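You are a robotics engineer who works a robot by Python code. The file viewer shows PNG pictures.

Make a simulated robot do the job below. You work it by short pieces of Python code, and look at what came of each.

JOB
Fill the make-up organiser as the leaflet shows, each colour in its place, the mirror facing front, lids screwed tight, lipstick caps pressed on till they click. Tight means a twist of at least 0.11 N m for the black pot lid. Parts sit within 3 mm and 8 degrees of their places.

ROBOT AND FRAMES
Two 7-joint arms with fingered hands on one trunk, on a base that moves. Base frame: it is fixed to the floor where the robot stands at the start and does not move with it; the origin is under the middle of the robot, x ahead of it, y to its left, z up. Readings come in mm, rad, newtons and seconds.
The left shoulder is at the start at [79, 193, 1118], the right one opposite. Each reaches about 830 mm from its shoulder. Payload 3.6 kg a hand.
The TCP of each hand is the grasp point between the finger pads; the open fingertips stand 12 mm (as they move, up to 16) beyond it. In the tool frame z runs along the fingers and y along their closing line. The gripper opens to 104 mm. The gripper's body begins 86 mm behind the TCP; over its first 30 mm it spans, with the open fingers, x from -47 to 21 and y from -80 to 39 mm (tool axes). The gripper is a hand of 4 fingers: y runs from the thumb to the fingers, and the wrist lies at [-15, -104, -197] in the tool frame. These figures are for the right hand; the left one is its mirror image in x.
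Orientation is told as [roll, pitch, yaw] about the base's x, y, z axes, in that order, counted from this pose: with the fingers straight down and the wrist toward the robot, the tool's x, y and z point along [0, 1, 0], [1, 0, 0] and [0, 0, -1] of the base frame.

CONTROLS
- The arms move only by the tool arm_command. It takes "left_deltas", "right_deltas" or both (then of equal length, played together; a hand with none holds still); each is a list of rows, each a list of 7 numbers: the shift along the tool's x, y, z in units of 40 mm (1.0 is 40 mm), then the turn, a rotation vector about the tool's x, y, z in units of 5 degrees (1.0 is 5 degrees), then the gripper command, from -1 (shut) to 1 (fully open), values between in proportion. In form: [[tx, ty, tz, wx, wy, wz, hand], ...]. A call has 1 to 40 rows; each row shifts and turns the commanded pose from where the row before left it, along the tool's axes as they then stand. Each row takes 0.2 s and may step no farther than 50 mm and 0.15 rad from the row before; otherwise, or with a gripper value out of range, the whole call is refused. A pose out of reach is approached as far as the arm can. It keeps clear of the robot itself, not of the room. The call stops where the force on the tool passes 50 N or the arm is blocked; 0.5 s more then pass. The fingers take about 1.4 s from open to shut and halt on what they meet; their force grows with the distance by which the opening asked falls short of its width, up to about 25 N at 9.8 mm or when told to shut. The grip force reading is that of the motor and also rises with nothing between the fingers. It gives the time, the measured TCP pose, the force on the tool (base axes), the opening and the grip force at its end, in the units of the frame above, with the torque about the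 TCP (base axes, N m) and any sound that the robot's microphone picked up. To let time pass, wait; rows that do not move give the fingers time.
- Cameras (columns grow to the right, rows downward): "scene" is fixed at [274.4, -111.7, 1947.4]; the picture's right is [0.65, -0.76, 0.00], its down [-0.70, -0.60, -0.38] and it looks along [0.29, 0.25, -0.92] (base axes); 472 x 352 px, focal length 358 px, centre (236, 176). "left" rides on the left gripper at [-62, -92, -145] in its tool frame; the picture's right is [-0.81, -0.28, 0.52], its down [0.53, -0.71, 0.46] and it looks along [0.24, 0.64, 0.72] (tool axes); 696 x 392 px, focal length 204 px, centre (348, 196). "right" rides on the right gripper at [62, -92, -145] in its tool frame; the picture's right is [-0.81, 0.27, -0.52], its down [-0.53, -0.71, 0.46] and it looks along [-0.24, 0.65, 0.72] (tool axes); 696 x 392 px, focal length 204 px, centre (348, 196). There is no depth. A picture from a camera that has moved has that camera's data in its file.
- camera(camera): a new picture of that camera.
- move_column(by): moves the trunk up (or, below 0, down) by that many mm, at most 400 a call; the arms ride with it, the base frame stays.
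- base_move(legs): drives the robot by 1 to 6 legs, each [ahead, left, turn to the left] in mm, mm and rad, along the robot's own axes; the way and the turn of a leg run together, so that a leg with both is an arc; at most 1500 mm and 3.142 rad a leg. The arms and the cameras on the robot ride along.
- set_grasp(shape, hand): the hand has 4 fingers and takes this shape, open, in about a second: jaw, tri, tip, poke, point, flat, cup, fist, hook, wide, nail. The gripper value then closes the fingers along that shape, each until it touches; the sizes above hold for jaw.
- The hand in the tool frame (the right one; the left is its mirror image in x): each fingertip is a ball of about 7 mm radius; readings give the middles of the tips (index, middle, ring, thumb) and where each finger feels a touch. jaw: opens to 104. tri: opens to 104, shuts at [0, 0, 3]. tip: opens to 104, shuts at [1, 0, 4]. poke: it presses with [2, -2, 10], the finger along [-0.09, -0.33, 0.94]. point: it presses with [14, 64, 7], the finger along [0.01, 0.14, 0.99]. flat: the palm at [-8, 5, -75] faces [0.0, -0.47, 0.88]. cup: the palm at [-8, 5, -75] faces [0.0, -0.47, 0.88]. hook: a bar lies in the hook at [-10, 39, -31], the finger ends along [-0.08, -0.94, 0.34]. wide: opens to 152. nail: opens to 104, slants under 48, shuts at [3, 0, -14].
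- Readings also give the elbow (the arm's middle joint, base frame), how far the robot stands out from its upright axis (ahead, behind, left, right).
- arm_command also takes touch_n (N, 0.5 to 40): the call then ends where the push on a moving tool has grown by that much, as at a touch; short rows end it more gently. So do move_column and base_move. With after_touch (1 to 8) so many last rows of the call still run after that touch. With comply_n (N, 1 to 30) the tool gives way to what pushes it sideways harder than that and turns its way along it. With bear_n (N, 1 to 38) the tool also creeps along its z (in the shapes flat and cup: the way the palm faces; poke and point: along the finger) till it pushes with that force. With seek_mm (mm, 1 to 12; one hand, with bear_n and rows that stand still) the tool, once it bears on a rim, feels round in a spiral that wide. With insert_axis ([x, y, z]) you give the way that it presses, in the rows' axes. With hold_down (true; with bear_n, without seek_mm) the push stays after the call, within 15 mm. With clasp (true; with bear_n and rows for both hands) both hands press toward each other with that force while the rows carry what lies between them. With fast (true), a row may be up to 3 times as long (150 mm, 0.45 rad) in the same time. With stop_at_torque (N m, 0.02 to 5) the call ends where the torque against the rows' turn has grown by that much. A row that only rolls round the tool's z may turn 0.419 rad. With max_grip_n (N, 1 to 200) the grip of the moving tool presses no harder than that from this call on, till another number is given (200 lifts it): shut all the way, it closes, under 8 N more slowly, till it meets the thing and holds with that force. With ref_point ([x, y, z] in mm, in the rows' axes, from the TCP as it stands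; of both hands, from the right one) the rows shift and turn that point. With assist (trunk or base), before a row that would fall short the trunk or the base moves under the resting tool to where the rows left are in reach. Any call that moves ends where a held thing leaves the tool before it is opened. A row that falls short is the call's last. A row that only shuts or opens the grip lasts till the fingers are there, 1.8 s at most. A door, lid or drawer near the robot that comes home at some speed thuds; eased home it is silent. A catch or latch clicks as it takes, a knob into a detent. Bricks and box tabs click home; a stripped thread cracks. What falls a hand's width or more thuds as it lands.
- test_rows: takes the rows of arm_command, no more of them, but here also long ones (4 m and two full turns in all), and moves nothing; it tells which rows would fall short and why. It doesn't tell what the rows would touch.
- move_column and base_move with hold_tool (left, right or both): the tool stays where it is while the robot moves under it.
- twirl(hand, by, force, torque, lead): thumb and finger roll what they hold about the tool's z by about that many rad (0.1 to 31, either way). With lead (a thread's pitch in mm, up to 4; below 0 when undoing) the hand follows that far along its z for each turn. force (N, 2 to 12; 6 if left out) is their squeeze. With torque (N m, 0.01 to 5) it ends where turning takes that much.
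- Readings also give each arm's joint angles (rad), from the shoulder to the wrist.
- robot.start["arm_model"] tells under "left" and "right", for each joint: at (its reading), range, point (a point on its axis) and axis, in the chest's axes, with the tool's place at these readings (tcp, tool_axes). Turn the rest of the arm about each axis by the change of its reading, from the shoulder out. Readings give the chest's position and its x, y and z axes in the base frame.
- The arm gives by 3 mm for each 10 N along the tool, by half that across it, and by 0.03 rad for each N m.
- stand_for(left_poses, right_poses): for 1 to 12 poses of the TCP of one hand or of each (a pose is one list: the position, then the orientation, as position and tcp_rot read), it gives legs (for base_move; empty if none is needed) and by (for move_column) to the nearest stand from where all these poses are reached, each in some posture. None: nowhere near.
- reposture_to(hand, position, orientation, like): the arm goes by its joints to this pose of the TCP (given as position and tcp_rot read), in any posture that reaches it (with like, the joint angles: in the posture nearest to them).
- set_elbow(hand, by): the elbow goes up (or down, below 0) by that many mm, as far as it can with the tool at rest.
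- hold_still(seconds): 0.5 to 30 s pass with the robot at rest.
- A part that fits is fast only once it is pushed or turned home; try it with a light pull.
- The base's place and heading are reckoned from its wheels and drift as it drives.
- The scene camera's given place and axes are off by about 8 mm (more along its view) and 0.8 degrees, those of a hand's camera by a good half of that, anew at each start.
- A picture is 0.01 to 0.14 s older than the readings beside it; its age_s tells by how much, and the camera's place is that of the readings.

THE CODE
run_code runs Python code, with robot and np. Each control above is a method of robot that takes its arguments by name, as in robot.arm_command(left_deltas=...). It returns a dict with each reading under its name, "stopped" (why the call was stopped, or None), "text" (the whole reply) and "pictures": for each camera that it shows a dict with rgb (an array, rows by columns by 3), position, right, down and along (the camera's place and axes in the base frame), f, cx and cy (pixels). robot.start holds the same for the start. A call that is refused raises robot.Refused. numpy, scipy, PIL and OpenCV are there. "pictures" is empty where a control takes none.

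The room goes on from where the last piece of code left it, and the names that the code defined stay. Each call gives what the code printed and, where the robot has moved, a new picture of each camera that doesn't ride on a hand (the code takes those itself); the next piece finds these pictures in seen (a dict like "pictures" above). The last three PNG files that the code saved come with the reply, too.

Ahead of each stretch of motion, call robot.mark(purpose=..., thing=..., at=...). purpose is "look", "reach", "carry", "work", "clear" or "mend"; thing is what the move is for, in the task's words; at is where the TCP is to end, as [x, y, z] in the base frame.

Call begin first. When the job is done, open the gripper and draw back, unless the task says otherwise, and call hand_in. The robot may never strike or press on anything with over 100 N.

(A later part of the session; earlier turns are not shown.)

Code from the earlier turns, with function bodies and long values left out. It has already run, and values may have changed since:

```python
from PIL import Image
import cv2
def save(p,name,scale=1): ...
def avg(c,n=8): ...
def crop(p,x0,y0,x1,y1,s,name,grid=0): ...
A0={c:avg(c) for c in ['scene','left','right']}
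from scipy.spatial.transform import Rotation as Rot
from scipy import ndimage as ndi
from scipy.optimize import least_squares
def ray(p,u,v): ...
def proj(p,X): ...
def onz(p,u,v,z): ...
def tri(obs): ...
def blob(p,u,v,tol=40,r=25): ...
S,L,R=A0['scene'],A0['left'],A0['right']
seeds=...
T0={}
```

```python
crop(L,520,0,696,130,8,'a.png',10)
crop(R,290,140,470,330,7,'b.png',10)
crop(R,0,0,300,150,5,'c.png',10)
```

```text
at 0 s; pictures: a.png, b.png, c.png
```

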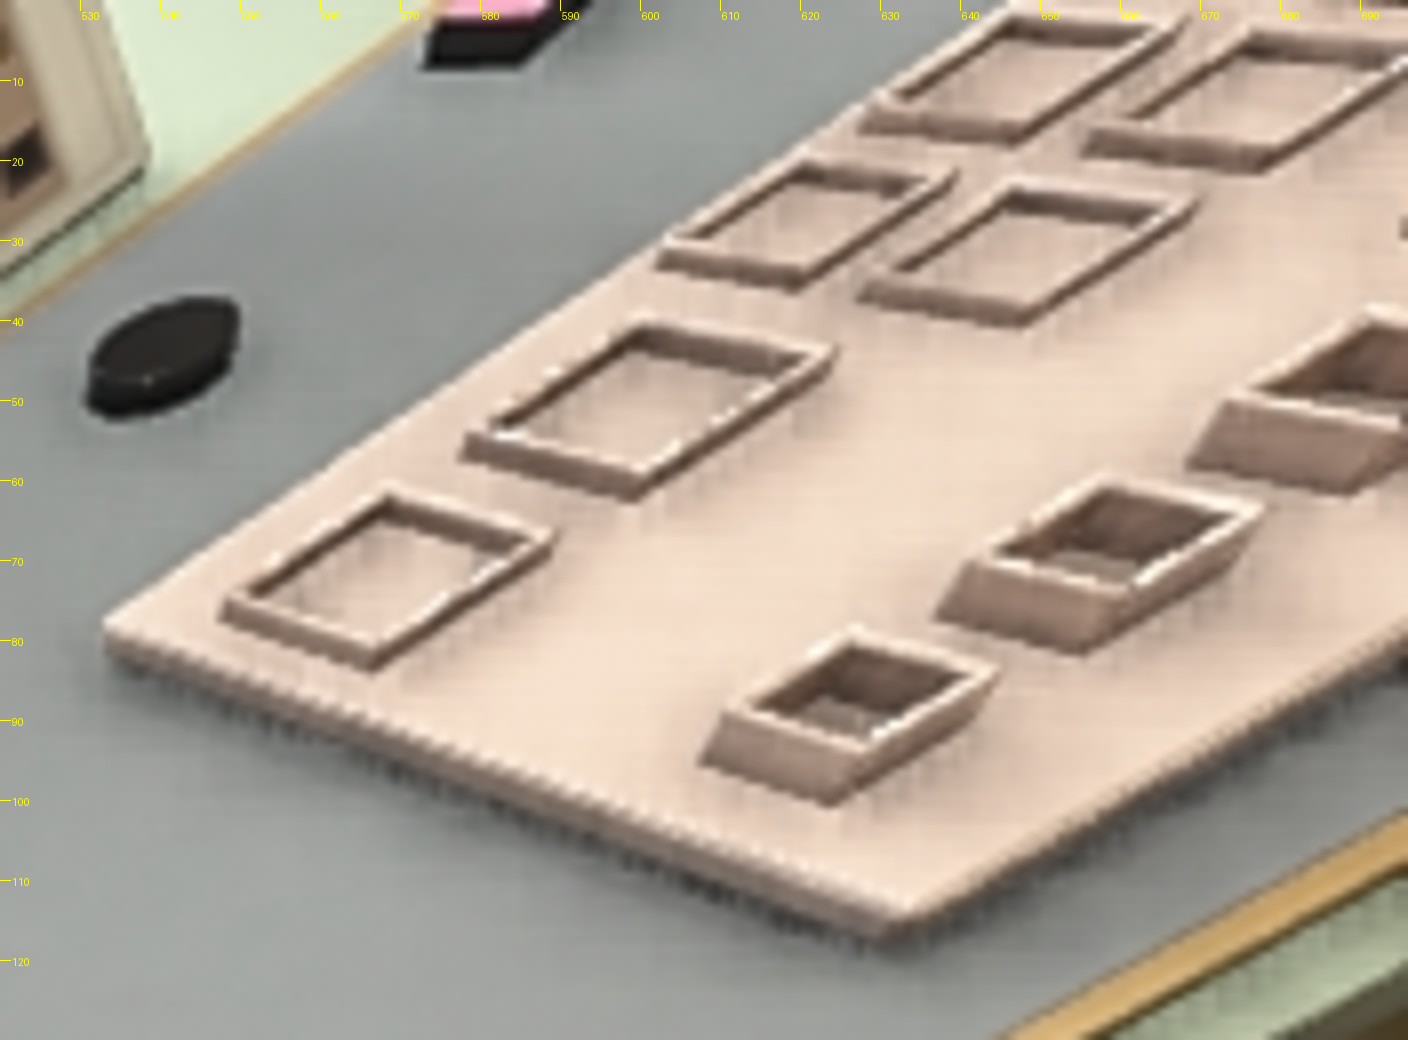

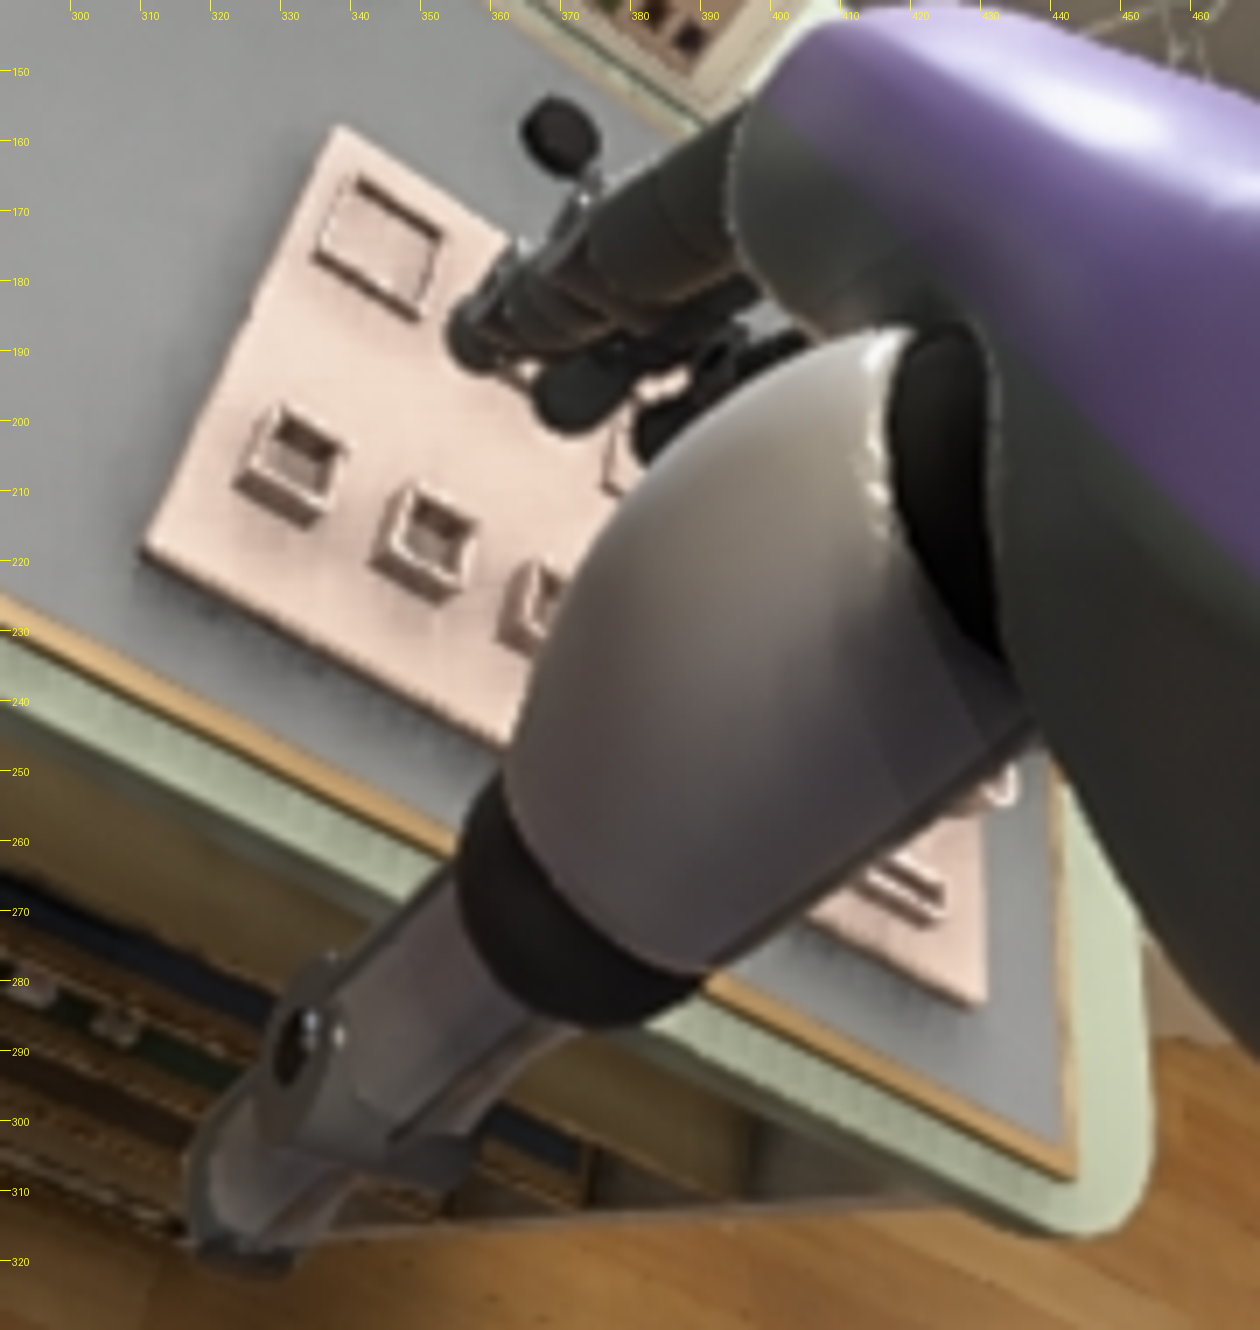

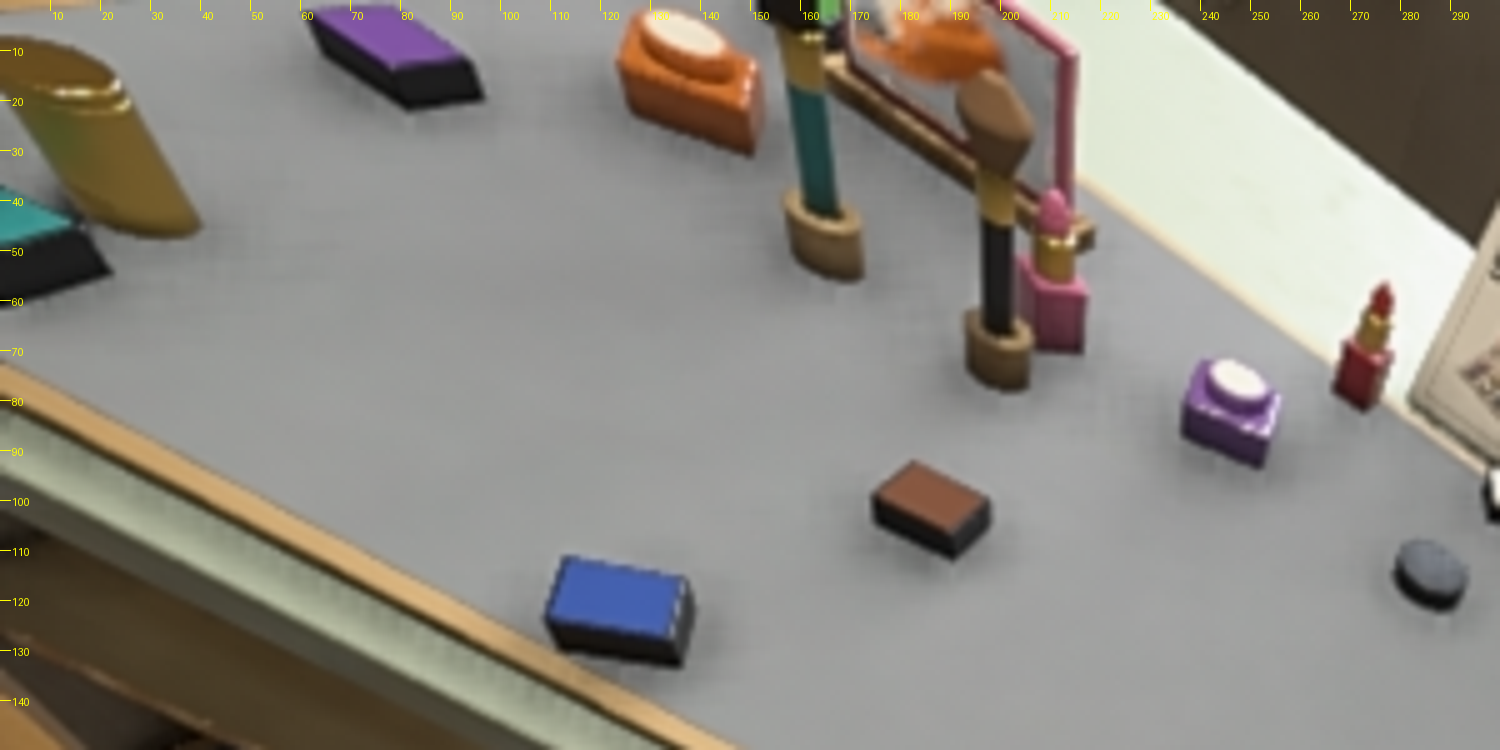

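```python
R0=np.array([[0,1,0],[1,0,0],[0,0,-1.]]).T
def rpy2R(r): return Rot.from_euler('xyz',r).as_matrix()@R0
def R2rpy(M): return Rot.from_matrix(M@R0.T).as_euler('xyz')
st=robot.start
for h,p in (('left',L),('right',R)):
    M=rpy2R(st[h+'_tcp_rot']);t=np.array(st[h+'_position'])
    print(h,proj(p,t+np.array(st[h+'_fingertips'])@M.T), M.T@(p['position']-t),M.T@p['right'],M.T@p['down'],M.T@p['along'])
pts={k:{n:(o[1],o[2]) for n,o in zip('SLR',v)} for k,v in T0.items()}
pts['oFL']={'S':(280.5,189),'L':(533,78),'R':(338,157.5)}
pts['oNL']={'S':(243,237.5),'L':(632.5,113.5),'R':(310,218)}
pts['oNR']={'S':(337.5,310),'R':(431,283)}
pts['lfTL']={'S':(286.3,34.8),'L':(353.5,25.5)}
pts['lfTR']={'S':(412.7,109.5),'R':(455,76)}
pts['lfBR']={'S':(353.5,183),'L':(538.5,20.5)}
pts['lfBL']={'S':(251.7,116),'R':(281,80.5)}
pts['lid2']={'S':(318.7,187.5),'L':(540.5,43),'R':(370.3,158.5)}
pts['lid1']={'S':(246,153),'L':(459.5,117.3),'R':(286.3,113.5)}
pts['redtip']={'S':(242.7,109.5),'L':(405.7,108),'R':(276.7,56.5)}
pts['mirTR']={'S':(204.5,92),'L':(368.5,140.7),'R':(215,10.5)}
pts['lip1']={'S':(259.3,231.5),'L':(627,86.5),'R':(332,204.5)}
pts['lip2']={'S':(272.5,241.5),'L':(659,67),'R':(351.5,215.5)}
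cams={'S':S,'L':L,'R':R}
def adj(p,x):
    q=dict(p);Q=Rot.from_rotvec(x[3:6]).as_matrix()
    q['position']=p['position']+x[:3]
    for k in ('right','down','along'): q[k]=Q@p[k]
    return q
keys=list(pts)
X0=np.array([tri([(cams[c],)+uv for c,uv in pts[k].items()])[0] for k in keys])
pans=[keys.index(k) for k in ['blue','brown','gold','white','purple','teal']]
def res(x):
    cs={c:adj(cams[c],x[6*i:6*i+6]) for i,c in enumerate('SLR')}
    X=x[18:].reshape(-1,3);r=[]
    for k,Xk in zip(keys,X):
        for c,uv in pts[k].items(): r+=list((proj(cs[c],Xk)-uv)/.5)
    for i,s in enumerate((1,.55,.55)): r+=list(x[6*i:6*i+3]/(8*s))+list(x[6*i+3:6*i+6]/(.014*s))
    r+=list(X[pans,2]-X[pans,2].mean())
    o=[keys.index(k) for k in ['oFL','oNL','oNR']]; r+=list(X[o,2]-X[o,2].mean())
    return np.array(r)
sol=least_squares(res,np.r_[np.zeros(18),X0.ravel()],loss='soft_l1')
x=sol.x
for i in range(3): print(x[6*i:6*i+3],np.degrees(x[6*i+3:6*i+6]))
C1={c:adj(cams[c],x[6*i:6*i+6]) for i,c in enumerate('SLR')}
for k,Xk in zip(keys,x[18:].reshape(-1,3)): print(k,Xk,[np.round(proj(C1[c],Xk)-uv,1).tolist() for c,uv in pts[k].items()])
```

```text
left [[337.34 187.28]
 [325.   195.19]
 [311.22 201.17]
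 [370.45 307.1 ]] [ -62.59  -91.09 -144.19] [-0.81 -0.27  0.52] [ 0.53 -0.72  0.45] [0.24 0.64 0.73]
right [[359.16 187.74]
 [370.7  196.42]
 [385.27 202.18]
 [325.29 307.2 ]] [  62.91  -90.76 -143.8 ] [-0.81  0.28 -0.52] [-0.53 -0.71  0.46] [-0.24  0.65  0.72]
[ 0.87 -1.7   2.01] [-1.05  0.08 -0.19]
[ 3.72 -0.8  -5.04] [0.32 0.37 0.08]
[-4.37  1.35  3.47] [ 0.26 -0.04  0.15]
blue [449.17 328.51 894.59] [[0.1, 0.1], [0.1, -0.3], [-0.2, -0.1]]
brown [549.89 312.17 895.1 ] [[0.1, 0.2], [-0.1, -0.0], [-0.0, -0.0]]
gold [741.89 103.42 894.96] [[-0.0, 0.2], [-0.1, -0.1], [-0.0, -0.1]]
white [777.78 172.19 895.3 ] [[0.5, 0.4], [-0.1, 0.1], [-0.2, -0.1]]
purple [592.43 533.35 895.31] [[-0.2, -0.3], [0.1, 0.2], [0.1, 0.1]]
teal [450.75 493.4  895.03] [[-0.1, 0.1], [-0.1, -0.1]]
ppot [695.24 285.28 910.67] [[0.3, 0.0], [0.1, 0.0], [-0.1, -0.1]]
opot [666.88 499.47 910.92] [[-0.1, -0.2], [0.2, 0.1], [0.0, -0.0]]
oFL [660.73  11.69 894.47] [[0.1, 0.4], [-0.2, -0.3], [-0.3, 0.1]]
oNL [469.01   4.88 894.13] [[0.0, -0.4], [0.4, 0.7], [0.3, -0.8]]
oNR [ 482.06 -325.17  894.66] [[0.1, 0.1], [-0.2, -0.0]]
lfTL [ 965.08  263.81 1133.  ] [[-0.1, -0.5], [0.5, 0.0]]
lfTR [ 984.32 -147.57 1130.7 ] [[0.0, 0.0], [-0.0, -0.0]]
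lfBR [ 836.91 -151.61  876.74] [[0.0, -0.0], [0.0, 0.0]]
lfBL [817.9  254.85 872.64] [[0.1, 0.1], [-0.1, -0.1]]
lid2 [743.96 -75.65 892.1 ] [[-0.1, 0.1], [-0.1, 0.0], [0.3, 0.0]]
lid1 [687.59 174.44 892.22] [[-0.1, 0.1], [-0.1, -0.1], [-0.0, 0.1]]
redtip [779.22 266.91 946.88] [[-0.0, 0.3], [-0.1, 0.4], [0.5, -0.2]]
mirTR [742.33 399.13 962.34] [[-0.0, -0.1], [-0.1, -0.5], [-0.3, 0.2]]
lip1 [510.8  -21.27 910.94] [[-0.2, -0.6], [-0.0, 0.0], [0.2, 0.3]]
lip2 [512.38 -69.71 911.43] [[-0.1, -0.5], [-0.1, -0.1], [-0.0, 0.5]]
at 0 s; pictures: none, as the robot has not moved
```

```python
def ortho(p,x0,x1,y0,y1,z,s=4):
    # picture up = +x, left = +y
    xs=x1-(np.arange(int((x1-x0)*s))+.5)/s; ys=y1-(np.arange(int((y1-y0)*s))+.5)/s
    G=np.stack(np.broadcast_arrays(xs[:,None],ys[None,:],z),-1).astype(float)
    uv=proj(p,G).astype(np.float32)-.5
    return cv2.remap(p['rgb'].astype(np.float32),uv[...,0],uv[...,1],cv2.INTER_CUBIC)
def show_ortho(p,x0,x1,y0,y1,z,s,name,step=50,marks=()):
    from PIL import ImageDraw
    im=Image.fromarray(np.clip(ortho(p,x0,x1,y0,y1,z,s),0,255).astype(np.uint8));d=ImageDraw.Draw(im)
    for x in range(int(np.ceil(x0/step)*step),int(x1),step):
        d.line([(0,(x1-x)*s),(12,(x1-x)*s)],fill=(255,0,0));d.text((14,(x1-x)*s-5),str(x),fill=(255,0,0))
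    for y in range(int(np.ceil(y0/step)*step),int(y1),step):
        d.line([((y1-y)*s,0),((y1-y)*s,12)],fill=(255,0,0));d.text(((y1-y)*s+2,12),str(y),fill=(255,0,0))
    for m in marks:
        d.line([((y1-q[1])*s,(x1-q[0])*s) for q in m],fill=(0,255,0))
    if name: im.save(name)
    return im
Sc=C1['S']
show_ortho(Sc,380,850,-400,620,895,1.6,'a.png')
show_ortho(Sc,450,700,-370,30,899,4,'b.png',20)
for k,(u,v,z) in dict(pinkpan=(361.5,205,895),green=(180,80.5,895),capA=(119.5,129.5,883),capB=(132,137.5,883),capC=(291.7,160,883),brownlip=(370,280,895),pinklip=(201.7,124,883),redlip=(242.3,119,883),brT=(179.8,121,883),brK=(195.3,132,883),mirL=(182,91,890),mirR=(206.5,106,890),trayNL=(100.5,139.5,886),trayFL=(175.5,68,886),trayFR=(412,231.5,886)).items(): print(k,onz(Sc,u,v,z))
print('wheel',onz(C1['L'],602,355,60),onz(C1['L'],640,345,150),onz(C1['R'],150,370,150))
print('cabinet foot',onz(C1['L'],434,307,0),onz(C1['R'],103,232,0),onz(C1['R'],310,314,0))
print('table edge',onz(C1['R'],445,316,875),onz(C1['R'],0,94,860))
```

```text
pinkpan [ 782.27 -209.91  895.  ]
green [753.33 531.82 895.  ]
capA [482.2  556.25 883.  ]
capB [488.45 502.49 883.  ]
capC [769.42  47.43 883.  ]
brownlip [ 608.78 -350.42  895.  ]
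pinklip [677.63 360.91 883.  ]
redlip [782.46 268.72 883.  ]
brT [637.77 425.28 883.  ]
brK [640.86 356.57 883.  ]
mirL [727.97 499.03 890.  ]
mirR [738.25 392.9  890.  ]
trayNL [415.06 574.25 886.  ]
trayFL [786.37 587.19 886.  ]
trayFR [ 815.3  -373.54  886.  ]
wheel [ 83.22 132.47  60.  ] [ 93.96  43.34 150.  ] [104.9  126.99 150.  ]
cabinet foot [427.77 609.29   0.  ] [423.97 623.58   0.  ] [ 469.03 -389.56    0.  ]
table edge [ 435.78 -395.92  875.  ] [407.58 455.56 860.  ]
at 0 s; pictures: a.png, b.png
```

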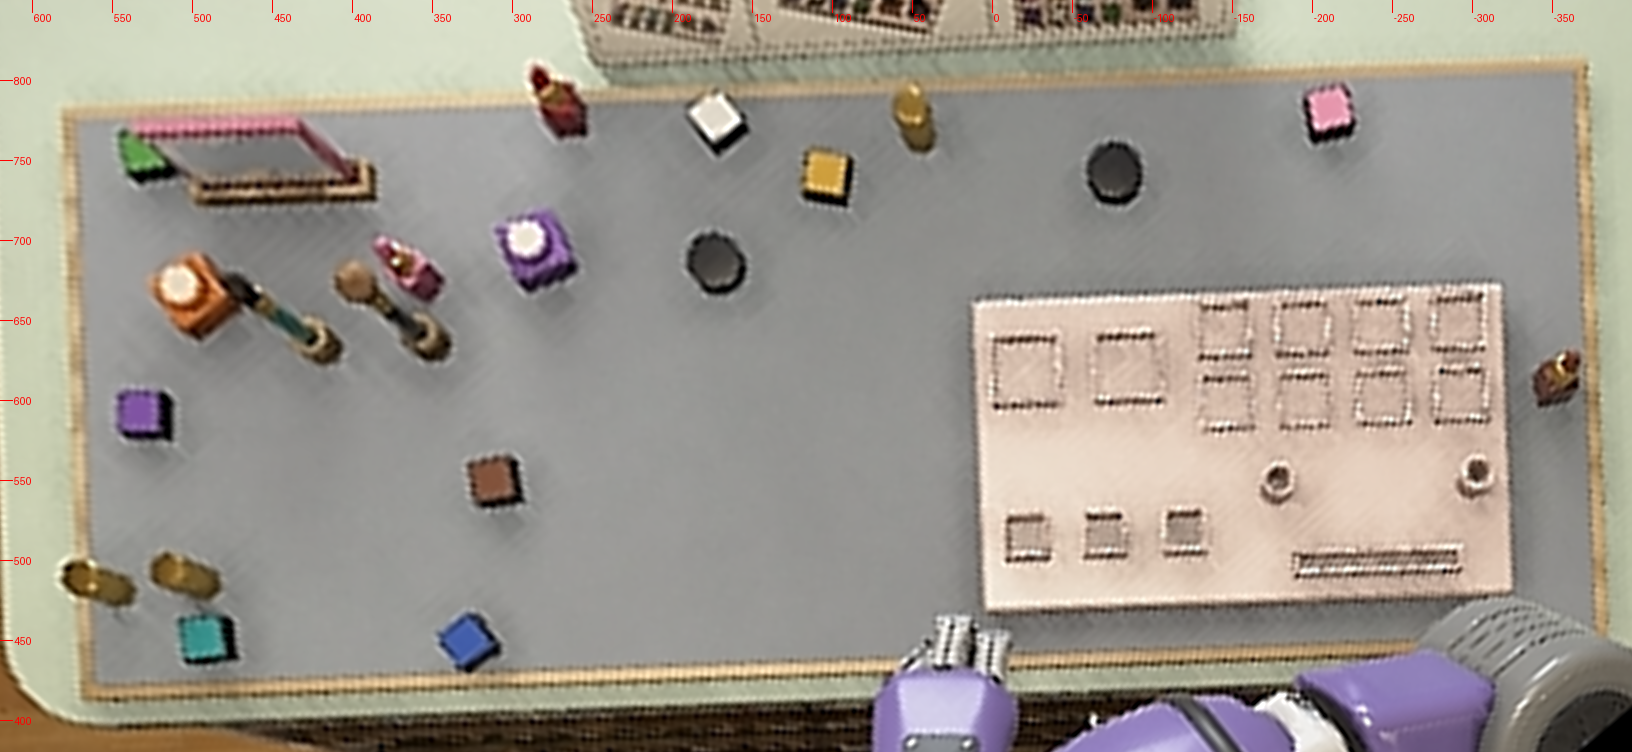

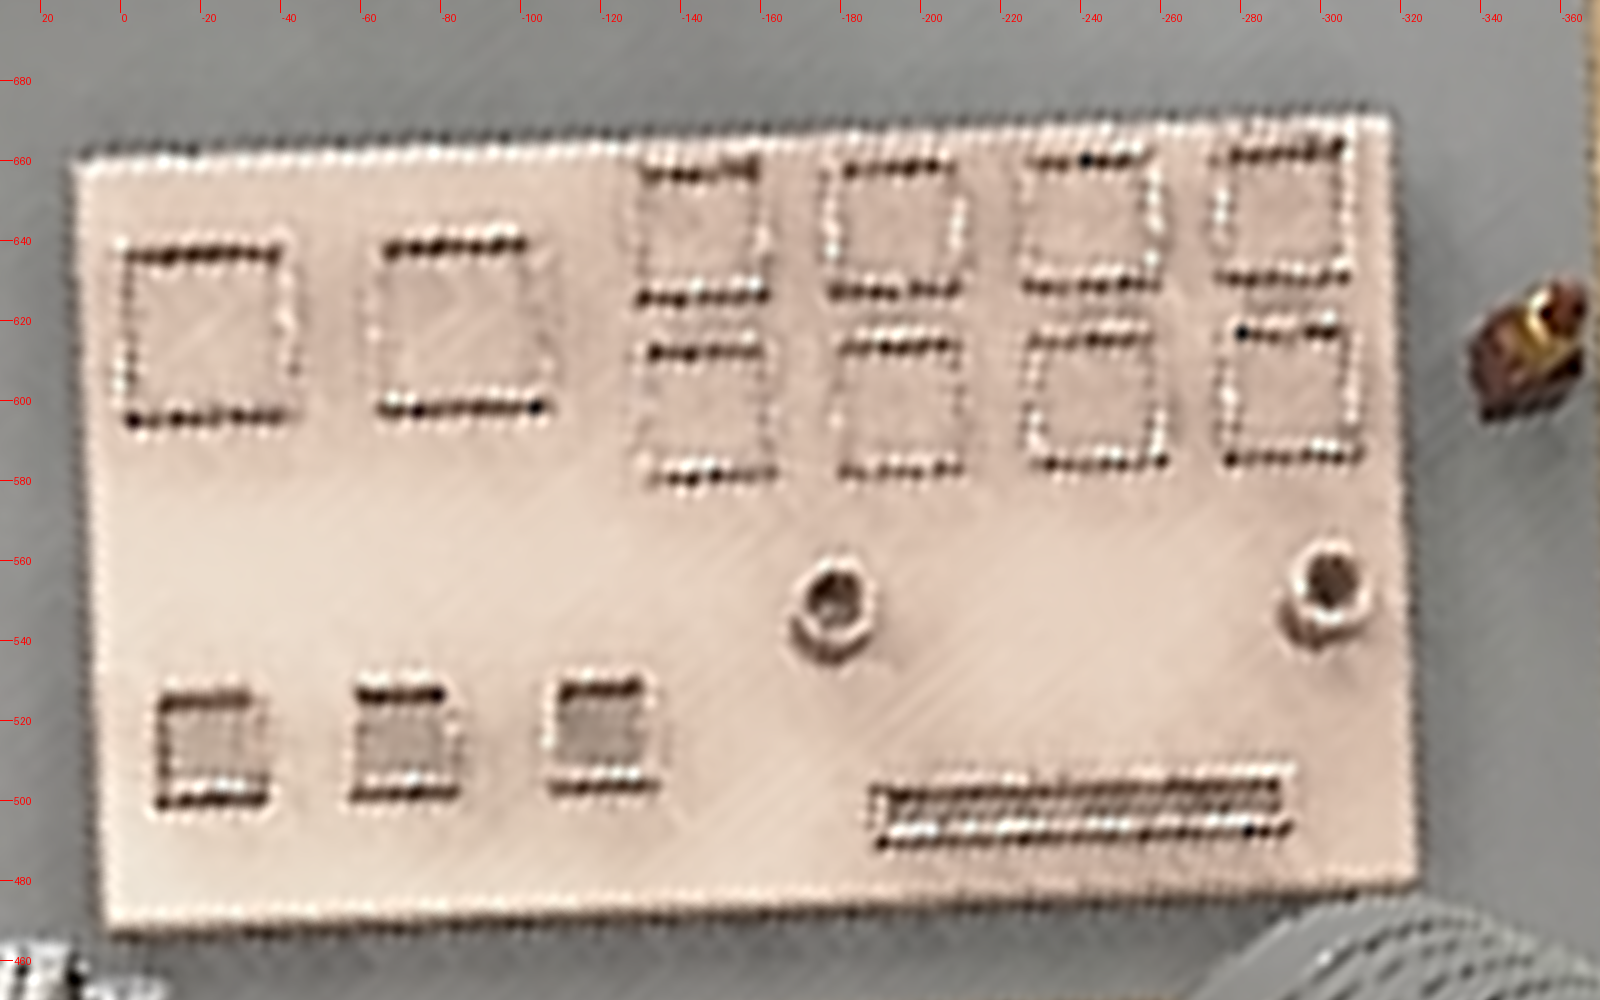

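```python
def pose(x,y,z,yaw): return [x,y,z,0,0,np.radians(yaw)]
Lp=[pose(753,532,895,2),pose(451,493,895,2),pose(482,556,930,20),pose(592,533,895,2),pose(646,-290,905,2),pose(646,-290,960,2),pose(497,-240,960,-88),pose(550,-301,980,-45),pose(778,172,895,-45),pose(782,268,910,0),pose(733,446,1000,2)]
Rp=[pose(782,-210,895,2),pose(609,-350,905,0),pose(744,-76,892,0),pose(512,-21,930,2),pose(616,-85,930,2),pose(769,47,920,20)]
r=robot.stand_for(left_poses=Lp,right_poses=Rp);print(r['text'])
r=robot.stand_for(left_poses=Lp[:6]);print(r['text'])
AM=robot.start['arm_model']
def fk(h,q,full=False):
    m=AM[h];Rm=np.eye(3);t=np.zeros(3);ps=[];axs=[]
    for i in range(7):
        a=np.array(m['axis'][i]);a=a/np.linalg.norm(a);p=np.array(m['point'][i])
        ps.append(Rm@p+t);axs.append(Rm@a)
        Q=Rot.from_rotvec(a*(q[i]-m['at'][i])).as_matrix()
        t=t+Rm@(p-Q@p);Rm=Rm@Q
    T=Rm@np.array(m['tcp'])+t;A=Rm@np.array(m['tool_axes']).T
    return (T,A,np.array(ps),np.array(axs)) if full else (T,A)
CH=np.array(st['chest axes']).T;CP=np.array(st['chest position'])
for h in('left','right'):
    T,A,ps,ax=fk(h,st[h+'_joint angles'],True);print(CH@T+CP);print((CH@A));print(ps@CH.T+CP);print(ax@CH.T)
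```

```text
legs: [[150.0, 0.0, 0.0], [0.0, 0.0, -0.262]]
by: 100.0
legs: [[150.0, 0.0, 0.0], [0.0, 0.0, -0.524]]
by: -100.0
[ 368.81  451.13 1198.25]
[[-0.  1. -0.]
 [ 1.  0.  0.]
 [ 0. -0. -1.]]
[[  79.03  126.1  1117.41]
 [  79.03  194.1  1117.41]
 [  79.16  287.5  1123.95]
 [  96.43  503.68 1162.95]
 [ 152.33  510.93 1241.51]
 [ 264.62  466.03 1395.57]
 [ 297.63  466.06 1351.58]]
[[ 0.   -1.    0.  ]
 [ 1.    0.   -0.02]
 [-0.   -1.   -0.07]
 [ 0.81  0.04 -0.58]
 [-0.57  0.23 -0.79]
 [-0.19 -0.97 -0.14]
 [-0.6  -0.    0.8 ]]
[ 355.45   -1.01 1094.53]
[[ 0.  1.  0.]
 [ 1. -0. -0.]
 [-0.  0. -1.]]
[[  79.03 -123.1  1117.41]
 [  79.03 -191.1  1117.41]
 [ 162.48 -223.45 1144.8 ]
 [ 362.04 -274.19 1223.28]
 [ 341.86 -185.5  1256.1 ]
 [ 250.74  -15.78 1291.57]
 [ 283.88  -15.92 1247.71]]
[[ 0.   -1.    0.  ]
 [ 0.31  0.   -0.95]
 [ 0.89 -0.35  0.29]
 [-0.42 -0.4   0.82]
 [-0.47  0.87  0.18]
 [-0.76 -0.29 -0.58]
 [ 0.6  -0.   -0.8 ]]
at 0 s; pictures: scene
```

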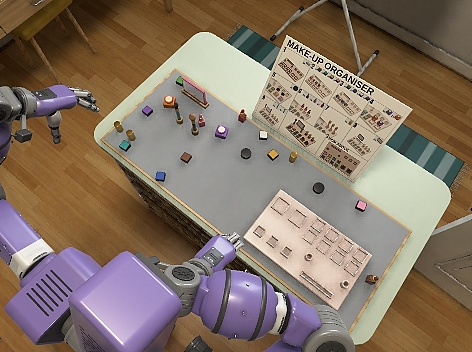

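```python
def rod(a,th):
    K=np.array([[0,-a[2],a[1]],[a[2],0,-a[0]],[-a[1],a[0],0]]);return np.eye(3)+np.sin(th)*K+(1-np.cos(th))*K@K
_AM={h:(np.array(AM[h]['axis'])/np.linalg.norm(AM[h]['axis'],axis=1)[:,None],np.array(AM[h]['point']),np.array(AM[h]['at']),np.array(AM[h]['tcp']),np.array(AM[h]['tool_axes']).T,np.array(AM[h]['range'])) for h in AM}
def fk(h,q,full=False):
    a_,p_,at,tcp,ta,_=_AM[h];Rm=np.eye(3);t=np.zeros(3);ps=[];axs=[]
    for i in range(7):
        a=a_[i];p=p_[i];ps.append(Rm@p+t);axs.append(Rm@a)
        Q=rod(a,q[i]-at[i]);t=t+Rm@(p-Q@p);Rm=Rm@Q
    T=Rm@tcp+t;A=Rm@ta
    return (T,A,np.array(ps),np.array(axs)) if full else (T,A)
def ik(h,T,A,q0,it=60,null=.15):
    q=np.array(q0,float);rg=_AM[h][5];mid=rg.mean(1);half=(rg[:,1]-rg[:,0])/2
    for k in range(it):
        t,a,ps,ax=fk(h,q,True)
        e=np.r_[(T-t)/300,Rot.from_matrix(A@a.T).as_rotvec()]
        J=np.vstack([np.cross(ax,t-ps).T/300,ax.T])
        Ji=J.T@np.linalg.inv(J@J.T+1e-3*np.eye(6))
        g=-((q-mid)/half)**5
        dq=Ji@e+(null*(np.eye(7)-Ji@J)@g if k<it-10 else 0)
        dq*=min(1,.4/(np.abs(dq).max()+1e-9))
        q=np.clip(q+dq,rg[:,0],rg[:,1])
    t,a,ps,ax=fk(h,q,True)
    return q,np.linalg.norm(T-t)+300*np.linalg.norm(Rot.from_matrix(A@a.T).as_rotvec()),ps
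def chest_at(bx,by,hd,dz):
    Z=rod([0,0,1],np.radians(hd));return Z@CH,Z@(CP+[0,0,dz])+[bx,by,0]
def evalp(h,p,ch):
    Cm,Cp=ch;T=Cm.T@(np.array(p[:3])-Cp);A=Cm.T@rpy2R(p[3:])
    q,e,ps=ik(h,T,A,[1.2,.7,0,1.4,0,0,0] if False else ([.9,1.0,.9,1.6,1.6,-1.3,.2] if h=='left' else [.9,1.0,-.9,1.6,-1.6,1.3,-.2]))
    rg=_AM[h][5];m=np.minimum(q-rg[:,0],rg[:,1]-q)
    return q,e,m.min(),Cm@ps[3]+Cp,ps[3]
for stand in [(150,0,-15,100),(200,0,-15,100),(200,-30,-10,100),(220,0,-20,100)]:
    print(stand);ch=chest_at(*stand)
    for h,PP in(('left',Lp),('right',Rp)):
        for p in PP:
            q,e,m,el,elc=evalp(h,p,ch);print(' ',h[0],np.array(p[:3]),round(np.degrees(p[5])),q,round(e,1),round(m,2),el.round(),elc.round())
```

```text
(150, 0, -15, 100)
  l [753 532 895] 2 [ 0.65  1.03  0.41  1.09  1.07 -1.11 -0.37] 0.0 0.9 [ 387.  420. 1070.] [ 133.  466. -104.]
  l [451 493 895] 2 [-0.3   0.35  1.3   2.03  1.25 -1.28 -0.46] 0.0 0.48 [ 110.  351. 1026.] [ -57.  327. -272.]
  l [482 556 930] 20 [-0.26  0.52  1.35  1.92  1.08 -1.31 -0.12] 0.0 0.59 [ 147.  387. 1036.] [ -40.  372. -250.]
  l [592 533 895] 2 [-0.02  0.74  1.06  1.65  1.12 -1.24 -0.37] 0.0 0.76 [ 236.  415. 1030.] [  30.  422. -214.]
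  l [ 646 -290  905] 2 [ 1.64 -0.21 -1.32  1.18  0.35 -1.67  1.52] 0.0 0.19 [ 513.    9. 1085.] [318. 101.  28.]
  l [ 646 -290  960] 2 [ 1.87 -0.18 -1.45  1.24  0.63 -1.7   1.62] 0.0 0.22 [ 538.   11. 1144.] [308. 109.  91.]
  l [ 497 -240  960] -88 [ 1.61  0.23 -1.25  1.95  0.97 -1.29  0.29] 0.0 0.56 [ 553.  138. 1073.] [330. 236.  21.]
  l [ 550 -301  980] -45 [ 1.85 -0.   -1.43  1.7   0.73 -1.46  1.12] 0.0 0.4 [ 560.   61. 1136.] [319. 163.  89.]
  l [778 172 895] -45 [ 1.01  0.87 -0.3   1.58  1.15 -1.18 -0.34] 0.0 0.82 [ 450.  363. 1044.] [210. 426. -86.]
  l [782 268 910] 0 [ 0.83  1.   -0.17  1.74  0.73 -1.22  0.52] 0.0 0.77 [ 416.  398. 1059.] [167. 452. -96.]
  l [ 733  446 1000] 2 [ 0.24  1.22  0.63  1.62  1.15 -1.23  0.13] 0.0 0.78 [ 349.  457. 1122.] [ 65. 491. -84.]
  r [ 782 -210  895] 2 [ 2.    0.39 -1.79  1.27 -2.11  0.8  -2.27] 0.0 0.73 [ 439. -371. 1174.] [ 295. -285.  118.]
  r [ 609 -350  905] 0 [ 1.76  1.11 -1.5   1.96 -2.28  0.89 -2.34] 0.0 0.55 [ 257. -503. 1161.] [ 181. -459.   32.]
  r [744 -76 892] 0 [ 2.01  0.17 -1.83  1.42 -2.29  1.01 -1.85] 0.0 0.57 [ 469. -309. 1174.] [ 306. -218.  125.]
  r [512 -21 930] 2 [ 2.17  0.15 -1.96  2.3  -2.41  1.5  -1.14] 0.0 0.21 [ 474. -305. 1222.] [ 284. -213.  168.]
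  r [616 -85 930] 2 [ 2.04  0.41 -1.79  2.05 -2.42  1.3  -1.61] 0.0 0.45 [ 437. -377. 1187.] [ 288. -291.  130.]
  r [769  47 920] 20 [ 1.34 -0.4  -0.57  1.09 -2.86  1.28  3.  ] 110.8 0.0 [ 422. -130. 1038.] [299. -56. -39.]
(200, 0, -15, 100)
  l [753 532 895] 2 [ 0.36  0.96  0.68  1.32  1.06 -1.16 -0.33] 0.0 0.84 [ 387.  426. 1051.] [  99.  458. -146.]
  l [451 493 895] 2 [-0.37  0.23  1.37  2.06  1.33 -1.29 -0.57] 0.0 0.46 [ 128.  324. 1033.] [ -81.  293. -279.]
  l [482 556 930] 20 [-0.33  0.4   1.44  1.97  1.16 -1.31 -0.22] 0.0 0.55 [ 162.  365. 1038.] [ -65.  341. -263.]
  l [592 533 895] 2 [-0.13  0.63  1.17  1.75  1.17 -1.27 -0.42] 0.0 0.74 [ 244.  402. 1027.] [  -0.  398. -236.]
  l [ 646 -290  905] 2 [ 1.58 -0.22 -1.35  1.33  0.31 -1.8   1.59] 0.0 0.19 [ 553.    9. 1069.] [319.  98.  10.]
  l [ 646 -290  960] 2 [ 1.91 -0.19 -1.54  1.39  0.72 -1.77  1.79] 0.0 0.21 [ 588.    7. 1154.] [304. 106. 101.]
  l [ 497 -240  960] -88 [ 1.61  0.19 -1.33  2.07  0.89 -1.33  0.46] 0.0 0.45 [ 601.  125. 1071.] [331. 223.  20.]
  l [ 550 -301  980] -45 [ 1.88 -0.05 -1.5   1.81  0.73 -1.52  1.29] 0.0 0.35 [ 606.   45. 1146.] [314. 147.  97.]
  l [778 172 895] -45 [ 0.79  0.92 -0.16  1.81  1.12 -1.19 -0.24] 0.0 0.71 [ 461.  386. 1038.] [ 177.  439. -114.]
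  l [782 268 910] 0 [ 0.57  1.03  0.02  1.95  0.72 -1.25  0.6 ] 0.0 0.56 [ 426.  418. 1059.] [ 130.  461. -119.]
  l [ 733  446 1000] 2 [ 0.01  1.09  0.9   1.8   1.13 -1.3   0.13] 0.0 0.71 [ 355.  457. 1102.] [  40.  480. -123.]
  r [ 782 -210  895] 2 [ 1.97  0.53 -1.74  1.55 -2.26  0.9  -2.13] 0.0 0.6 [ 462. -406. 1168.] [ 284. -326.  105.]
  r [ 609 -350  905] 0 [ 1.6   1.25 -1.38  2.14 -2.34  0.91 -2.31] 0.0 0.38 [ 261. -511. 1159.] [ 146. -479.    9.]
  r [744 -76 892] 0 [ 2.    0.26 -1.83  1.67 -2.39  1.12 -1.71] 0.0 0.47 [ 508. -335. 1172.] [ 304. -246.  122.]
  r [512 -21 930] 2 [ 2.23  0.06 -2.02  2.44 -2.39  1.58 -0.92] 0.0 0.07 [ 531. -278. 1237.] [ 276. -184.  181.]
  r [616 -85 930] 2 [ 2.04  0.44 -1.83  2.24 -2.47  1.4  -1.49] 0.0 0.28 [ 481. -385. 1187.] [ 285. -301.  127.]
  r [769  47 920] 20 [ 1.16 -0.37 -0.61  1.42 -2.86  1.43  3.  ] 154.3 0.0 [ 436. -128.  997.] [291. -64. -92.]
(200, -30, -10, 100)
  l [753 532 895] 2 [ 0.6   1.02  0.43  1.16  1.11 -1.13 -0.41] 0.0 0.88 [ 393.  410. 1066.] [ 129.  465. -111.]
  l [451 493 895] 2 [-0.32  0.38  1.31  1.97  1.33 -1.29 -0.58] 0.0 0.54 [ 129.  322. 1032.] [ -62.  333. -268.]
  l [482 556 930] 20 [-0.27  0.54  1.36  1.87  1.15 -1.31 -0.24] 0.0 0.64 [ 165.  360. 1040.] [ -41.  376. -246.]
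  l [592 533 895] 2 [-0.04  0.75  1.06  1.64  1.19 -1.25 -0.45] 0.0 0.75 [ 247.  393. 1034.] [  26.  423. -212.]
  l [ 646 -290  905] 2 [ 1.55 -0.22 -1.36  1.4   0.29 -1.81  1.56] 0.0 0.18 [ 545.    8. 1062.] [318.  96.   1.]
  l [ 646 -290  960] 2 [ 1.91 -0.2  -1.56  1.45  0.73 -1.76  1.78] 0.0 0.2 [ 585.    7. 1155.] [303. 102. 101.]
  l [ 497 -240  960] -88 [ 1.6   0.19 -1.33  2.1   0.92 -1.33  0.41] 0.0 0.41 [ 587.  129. 1069.] [332. 222.  17.]
  l [ 550 -301  980] -45 [ 1.88 -0.06 -1.51  1.86  0.74 -1.51  1.26] 0.0 0.34 [ 600.   48. 1144.] [315. 145.  95.]
  l [778 172 895] -45 [ 0.93  0.89 -0.27  1.72  1.16 -1.2  -0.33] 0.0 0.79 [ 451.  364. 1039.] [199. 430. -99.]
  l [782 268 910] 0 [ 0.74  1.01 -0.12  1.86  0.75 -1.23  0.51] 0.0 0.65 [ 416.  395. 1055.] [ 156.  454. -107.]
  l [ 733  446 1000] 2 [ 0.2   1.19  0.67  1.68  1.18 -1.24  0.08] 0.0 0.76 [ 350.  442. 1117.] [ 62. 489. -92.]
  r [ 782 -210  895] 2 [ 1.94  0.6  -1.72  1.65 -2.33  0.97 -2.03] 0.0 0.53 [ 482. -429. 1164.] [ 276. -346.   95.]
  r [ 609 -350  905] 0 [ 1.47  1.32 -1.28  2.24 -2.43  0.97 -2.18] 0.0 0.27 [ 280. -538. 1161.] [ 125. -488.   -2.]
  r [744 -76 892] 0 [ 2.01  0.29 -1.84  1.71 -2.4   1.17 -1.63] 0.0 0.46 [ 533. -347. 1174.] [ 302. -255.  122.]
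  r [512 -21 930] 2 [ 2.26 -0.01 -2.03  2.42 -2.32  1.6  -0.81] 0.0 0.1 [ 555. -258. 1248.] [ 269. -164.  189.]
  r [616 -85 930] 2 [ 2.08  0.42 -1.87  2.26 -2.46  1.45 -1.37] 0.0 0.26 [ 517. -385. 1196.] [ 283. -296.  137.]
  r [769  47 920] 20 [ 1.14 -0.35 -0.59  1.46 -2.86  1.45  3.  ] 185.1 0.0 [ 442. -141.  992.] [291. -69. -99.]
(220, 0, -20, 100)
  l [753 532 895] 2 [ 0.15  0.87  0.96  1.39  1.07 -1.21 -0.38] 0.0 0.8 [ 395.  413. 1042.] [  64.  446. -179.]
  l [451 493 895] 2 [-0.41  0.11  1.48  2.01  1.41 -1.3  -0.68] 0.0 0.5 [ 147.  301. 1040.] [-100.  256. -282.]
  l [482 556 930] 20 [-0.38  0.28  1.55  1.93  1.23 -1.3  -0.32] 0.0 0.58 [ 179.  342. 1044.] [ -89.  306. -271.]
  l [592 533 895] 2 [-0.23  0.51  1.32  1.76  1.23 -1.28 -0.49] 0.0 0.72 [ 256.  382. 1028.] [ -31.  370. -253.]
  l [ 646 -290  905] 2 [ 1.48 -0.14 -1.25  1.47  0.19 -1.92  1.57] 0.0 0.09 [ 571.    3. 1042.] [325. 121. -19.]
  l [ 646 -290  960] 2 [ 1.95 -0.09 -1.59  1.53  0.8  -1.82  1.93] 0.0 0.19 [ 626.   -2. 1165.] [306. 135. 114.]
  l [ 497 -240  960] -88 [ 1.59  0.25 -1.33  2.17  0.83 -1.38  0.57] 0.0 0.34 [ 632.  111. 1068.] [329. 244.  14.]
  l [ 550 -301  980] -45 [ 1.91  0.02 -1.53  1.91  0.74 -1.58  1.41] 0.0 0.42 [ 640.   28. 1153.] [314. 168. 105.]
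  l [778 172 895] -45 [ 0.48  0.95  0.13  1.93  1.13 -1.19 -0.22] 0.0 0.58 [ 464.  390. 1037.] [ 129.  448. -145.]
  l [782 268 910] 0 [ 0.23  0.97  0.38  2.06  0.72 -1.27  0.58] 0.0 0.45 [ 425.  413. 1051.] [  84.  457. -156.]
  l [ 733  446 1000] 2 [-0.16  0.94  1.16  1.87  1.15 -1.35  0.07] 0.0 0.64 [ 361.  441. 1088.] [   5.  461. -162.]
  r [ 782 -210  895] 2 [ 1.1  -0.09 -0.33  1.58 -2.86  1.47  3.  ] 94.1 0.0 [ 415. -235.  967.] [ 308. -156. -117.]
  r [ 609 -350  905] 0 [ 0.75  0.15  0.1   2.15 -2.75  1.73  2.89] 0.0 0.11 [ 295. -283.  921.] [ 250. -242. -207.]
  r [744 -76 892] 0 [ 0.89 -0.27 -0.55  1.8  -2.86  1.51  3.  ] 261.1 0.0 [ 376. -156.  945.] [ 266.  -95. -168.]
  r [512 -21 930] 2 [ 0.33 -0.06 -0.97  2.51 -2.86  1.84  3.  ] 429.9 0.0 [ 196. -148.  911.] [ 137. -149. -287.]
  r [616 -85 930] 2 [ 0.66 -0.14 -0.66  2.35 -2.86  1.81  3.  ] 282.8 0.0 [ 302. -168.  915.] [ 225. -131. -229.]
  r [769  47 920] 20 [ 1.13 -0.4  -0.7   1.42 -2.86  1.43  3.  ] 145.0 0.0 [ 437. -134.  995.] [ 282.  -53. -100.]
at 0 s; pictures: none, as the robot has not moved
```

```python
robot.mark(purpose='reach',thing='pink pan',at=[782,-210,990])
r=robot.move_column(by=100)
print(r['text'])
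```

```text
t: 1.7
left_position: [370.6, 450.6, 1296.9]
left_tcp_rot: [0.006, 0.0, -0.001]
left_wrist_force: [0.2, 0.7, -0.3]
left_torque: [-0.03, 0.0, 0.0]
left_grip_width: 103.6
left_grasp_force: 0.0
left_shape: jaw
left_fingertips: [[-5.3, 57.9, 3.1], [11.7, 59.3, 3.9], [28.1, 60.0, 0.3], [0.4, -59.6, 1.8]]
left_joint angles: [0.674, 1.73, 0.541, 1.71, 1.737, -1.707, 0.216]
left_elbow: [63.7, 497.7, 1288.4]
right_position: [355.6, -2.6, 1193.4]
right_tcp_rot: [0.0, 0.003, -0.001]
right_wrist_force: [0.2, 0.2, 1.4]
right_torque: [0.05, -0.01, 0.0]
right_grip_width: 103.9
right_grasp_force: 0.2
right_shape: jaw
right_fingertips: [[5.5, 58.2, 2.7], [-11.1, 58.6, 4.1], [-28.0, 59.7, -0.1], [0.0, -58.8, 2.3]]
right_joint angles: [2.257, 0.374, -1.154, 2.25, -1.674, 1.991, -1.36]
right_elbow: [343.2, -284.3, 1315.6]
trunk travel left (down, up): [-450.0, 86.0]
robot x, y, heading: [-2.3, -4.1, 0.007]
stands out: [446.0, 260.0, 563.0, 351.0]
chest position: [39.6, -0.1, 1228.6]
chest axes: [[0.919, -0.0001, -0.3943], [0.0, 1.0, -0.0001], [0.3943, 0.0001, 0.919]]
at 2 s; pictures: scene
```

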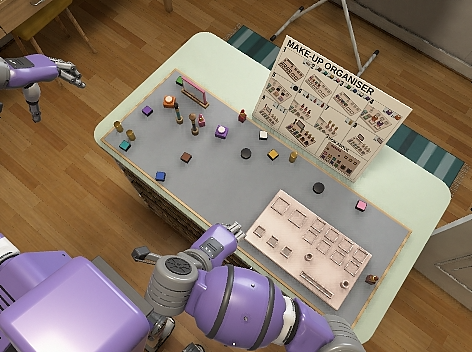

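```python
VIEWS=[]
cur=dict(r)
def upd(r):
    global cur
    for k,v in r.items():
        if k!='pictures': cur[k]=v
    return r
def shot(h,n=4,tag=''):
    p=avg(h,n)
    if h!='scene':
        p['T']=np.array(cur[h+'_position'],float);p['M']=rpy2R(cur[h+'_tcp_rot']);p['q']=np.array(cur[h+'_joint angles']);p['tips']=np.array(cur[h+'_fingertips'])
    p['h']=h;p['tag']=tag;p['id']=len(VIEWS);VIEWS.append(p);return p
for h in('left','right'):
    p=shot(h,tag='predrive');print(p['M'].T@(p['position']-p['T']),p['M'].T@p['along'])
r=upd(robot.base_move(legs=[[195,15,-0.262]]))
print(r['text'])
pl=shot('left');pr=shot('right');ps=shot('scene')
for p in(pl,pr):print(p['M'].T@(p['position']-p['T']),p['M'].T@p['along'])
save(pl,'l.png',2);save(pr,'r.png',2)
```

```text
[ -61.43  -92.74 -144.37] [0.24 0.65 0.72]
[  62.01  -91.59 -144.13] [-0.24  0.64  0.72]
t: 3.9
left_position: [662.5, 327.8, 1298.5]
left_tcp_rot: [0.0, -0.001, -0.263]
left_wrist_force: [-0.4, -0.4, -0.2]
left_torque: [0.0, -0.01, 0.01]
left_grip_width: 103.6
left_grasp_force: 0.0
left_shape: jaw
left_fingertips: [[-5.3, 57.9, 3.1], [11.7, 59.3, 3.9], [28.1, 60.0, 0.3], [0.4, -59.6, 1.8]]
left_joint angles: [0.674, 1.73, 0.541, 1.707, 1.742, -1.709, 0.218]
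left_elbow: [381.3, 452.6, 1288.0]
right_position: [533.1, -104.8, 1194.7]
right_tcp_rot: [0.002, 0.002, -0.262]
right_wrist_force: [0.0, 0.1, 1.1]
right_torque: [0.02, -0.04, 0.02]
right_grip_width: 103.6
right_grasp_force: 0.0
right_shape: jaw
right_fingertips: [[5.5, 58.2, 2.7], [-11.1, 58.6, 4.1], [-28.0, 59.7, -0.1], [0.0, -58.8, 2.3]]
right_joint angles: [2.258, 0.374, -1.152, 2.25, -1.672, 1.993, -1.358]
right_elbow: [450.9, -370.3, 1315.3]
trunk travel left (down, up): [-450.0, 86.0]
robot x, y, heading: [190.2, -9.8, -0.261]
stands out: [444.0, 260.0, 564.0, 351.0]
chest position: [227.6, -20.3, 1228.1]
chest axes: [[0.8878, -0.2386, -0.3936], [0.2595, 0.9657, 0.0], [0.3801, -0.1022, 0.9193]]
[ -62.38  -91.9  -144.99] [0.24 0.64 0.73]
[  62.87  -91.61 -144.19] [-0.24  0.65  0.72]
at 4 s; pictures: scene, l.png, r.png
```

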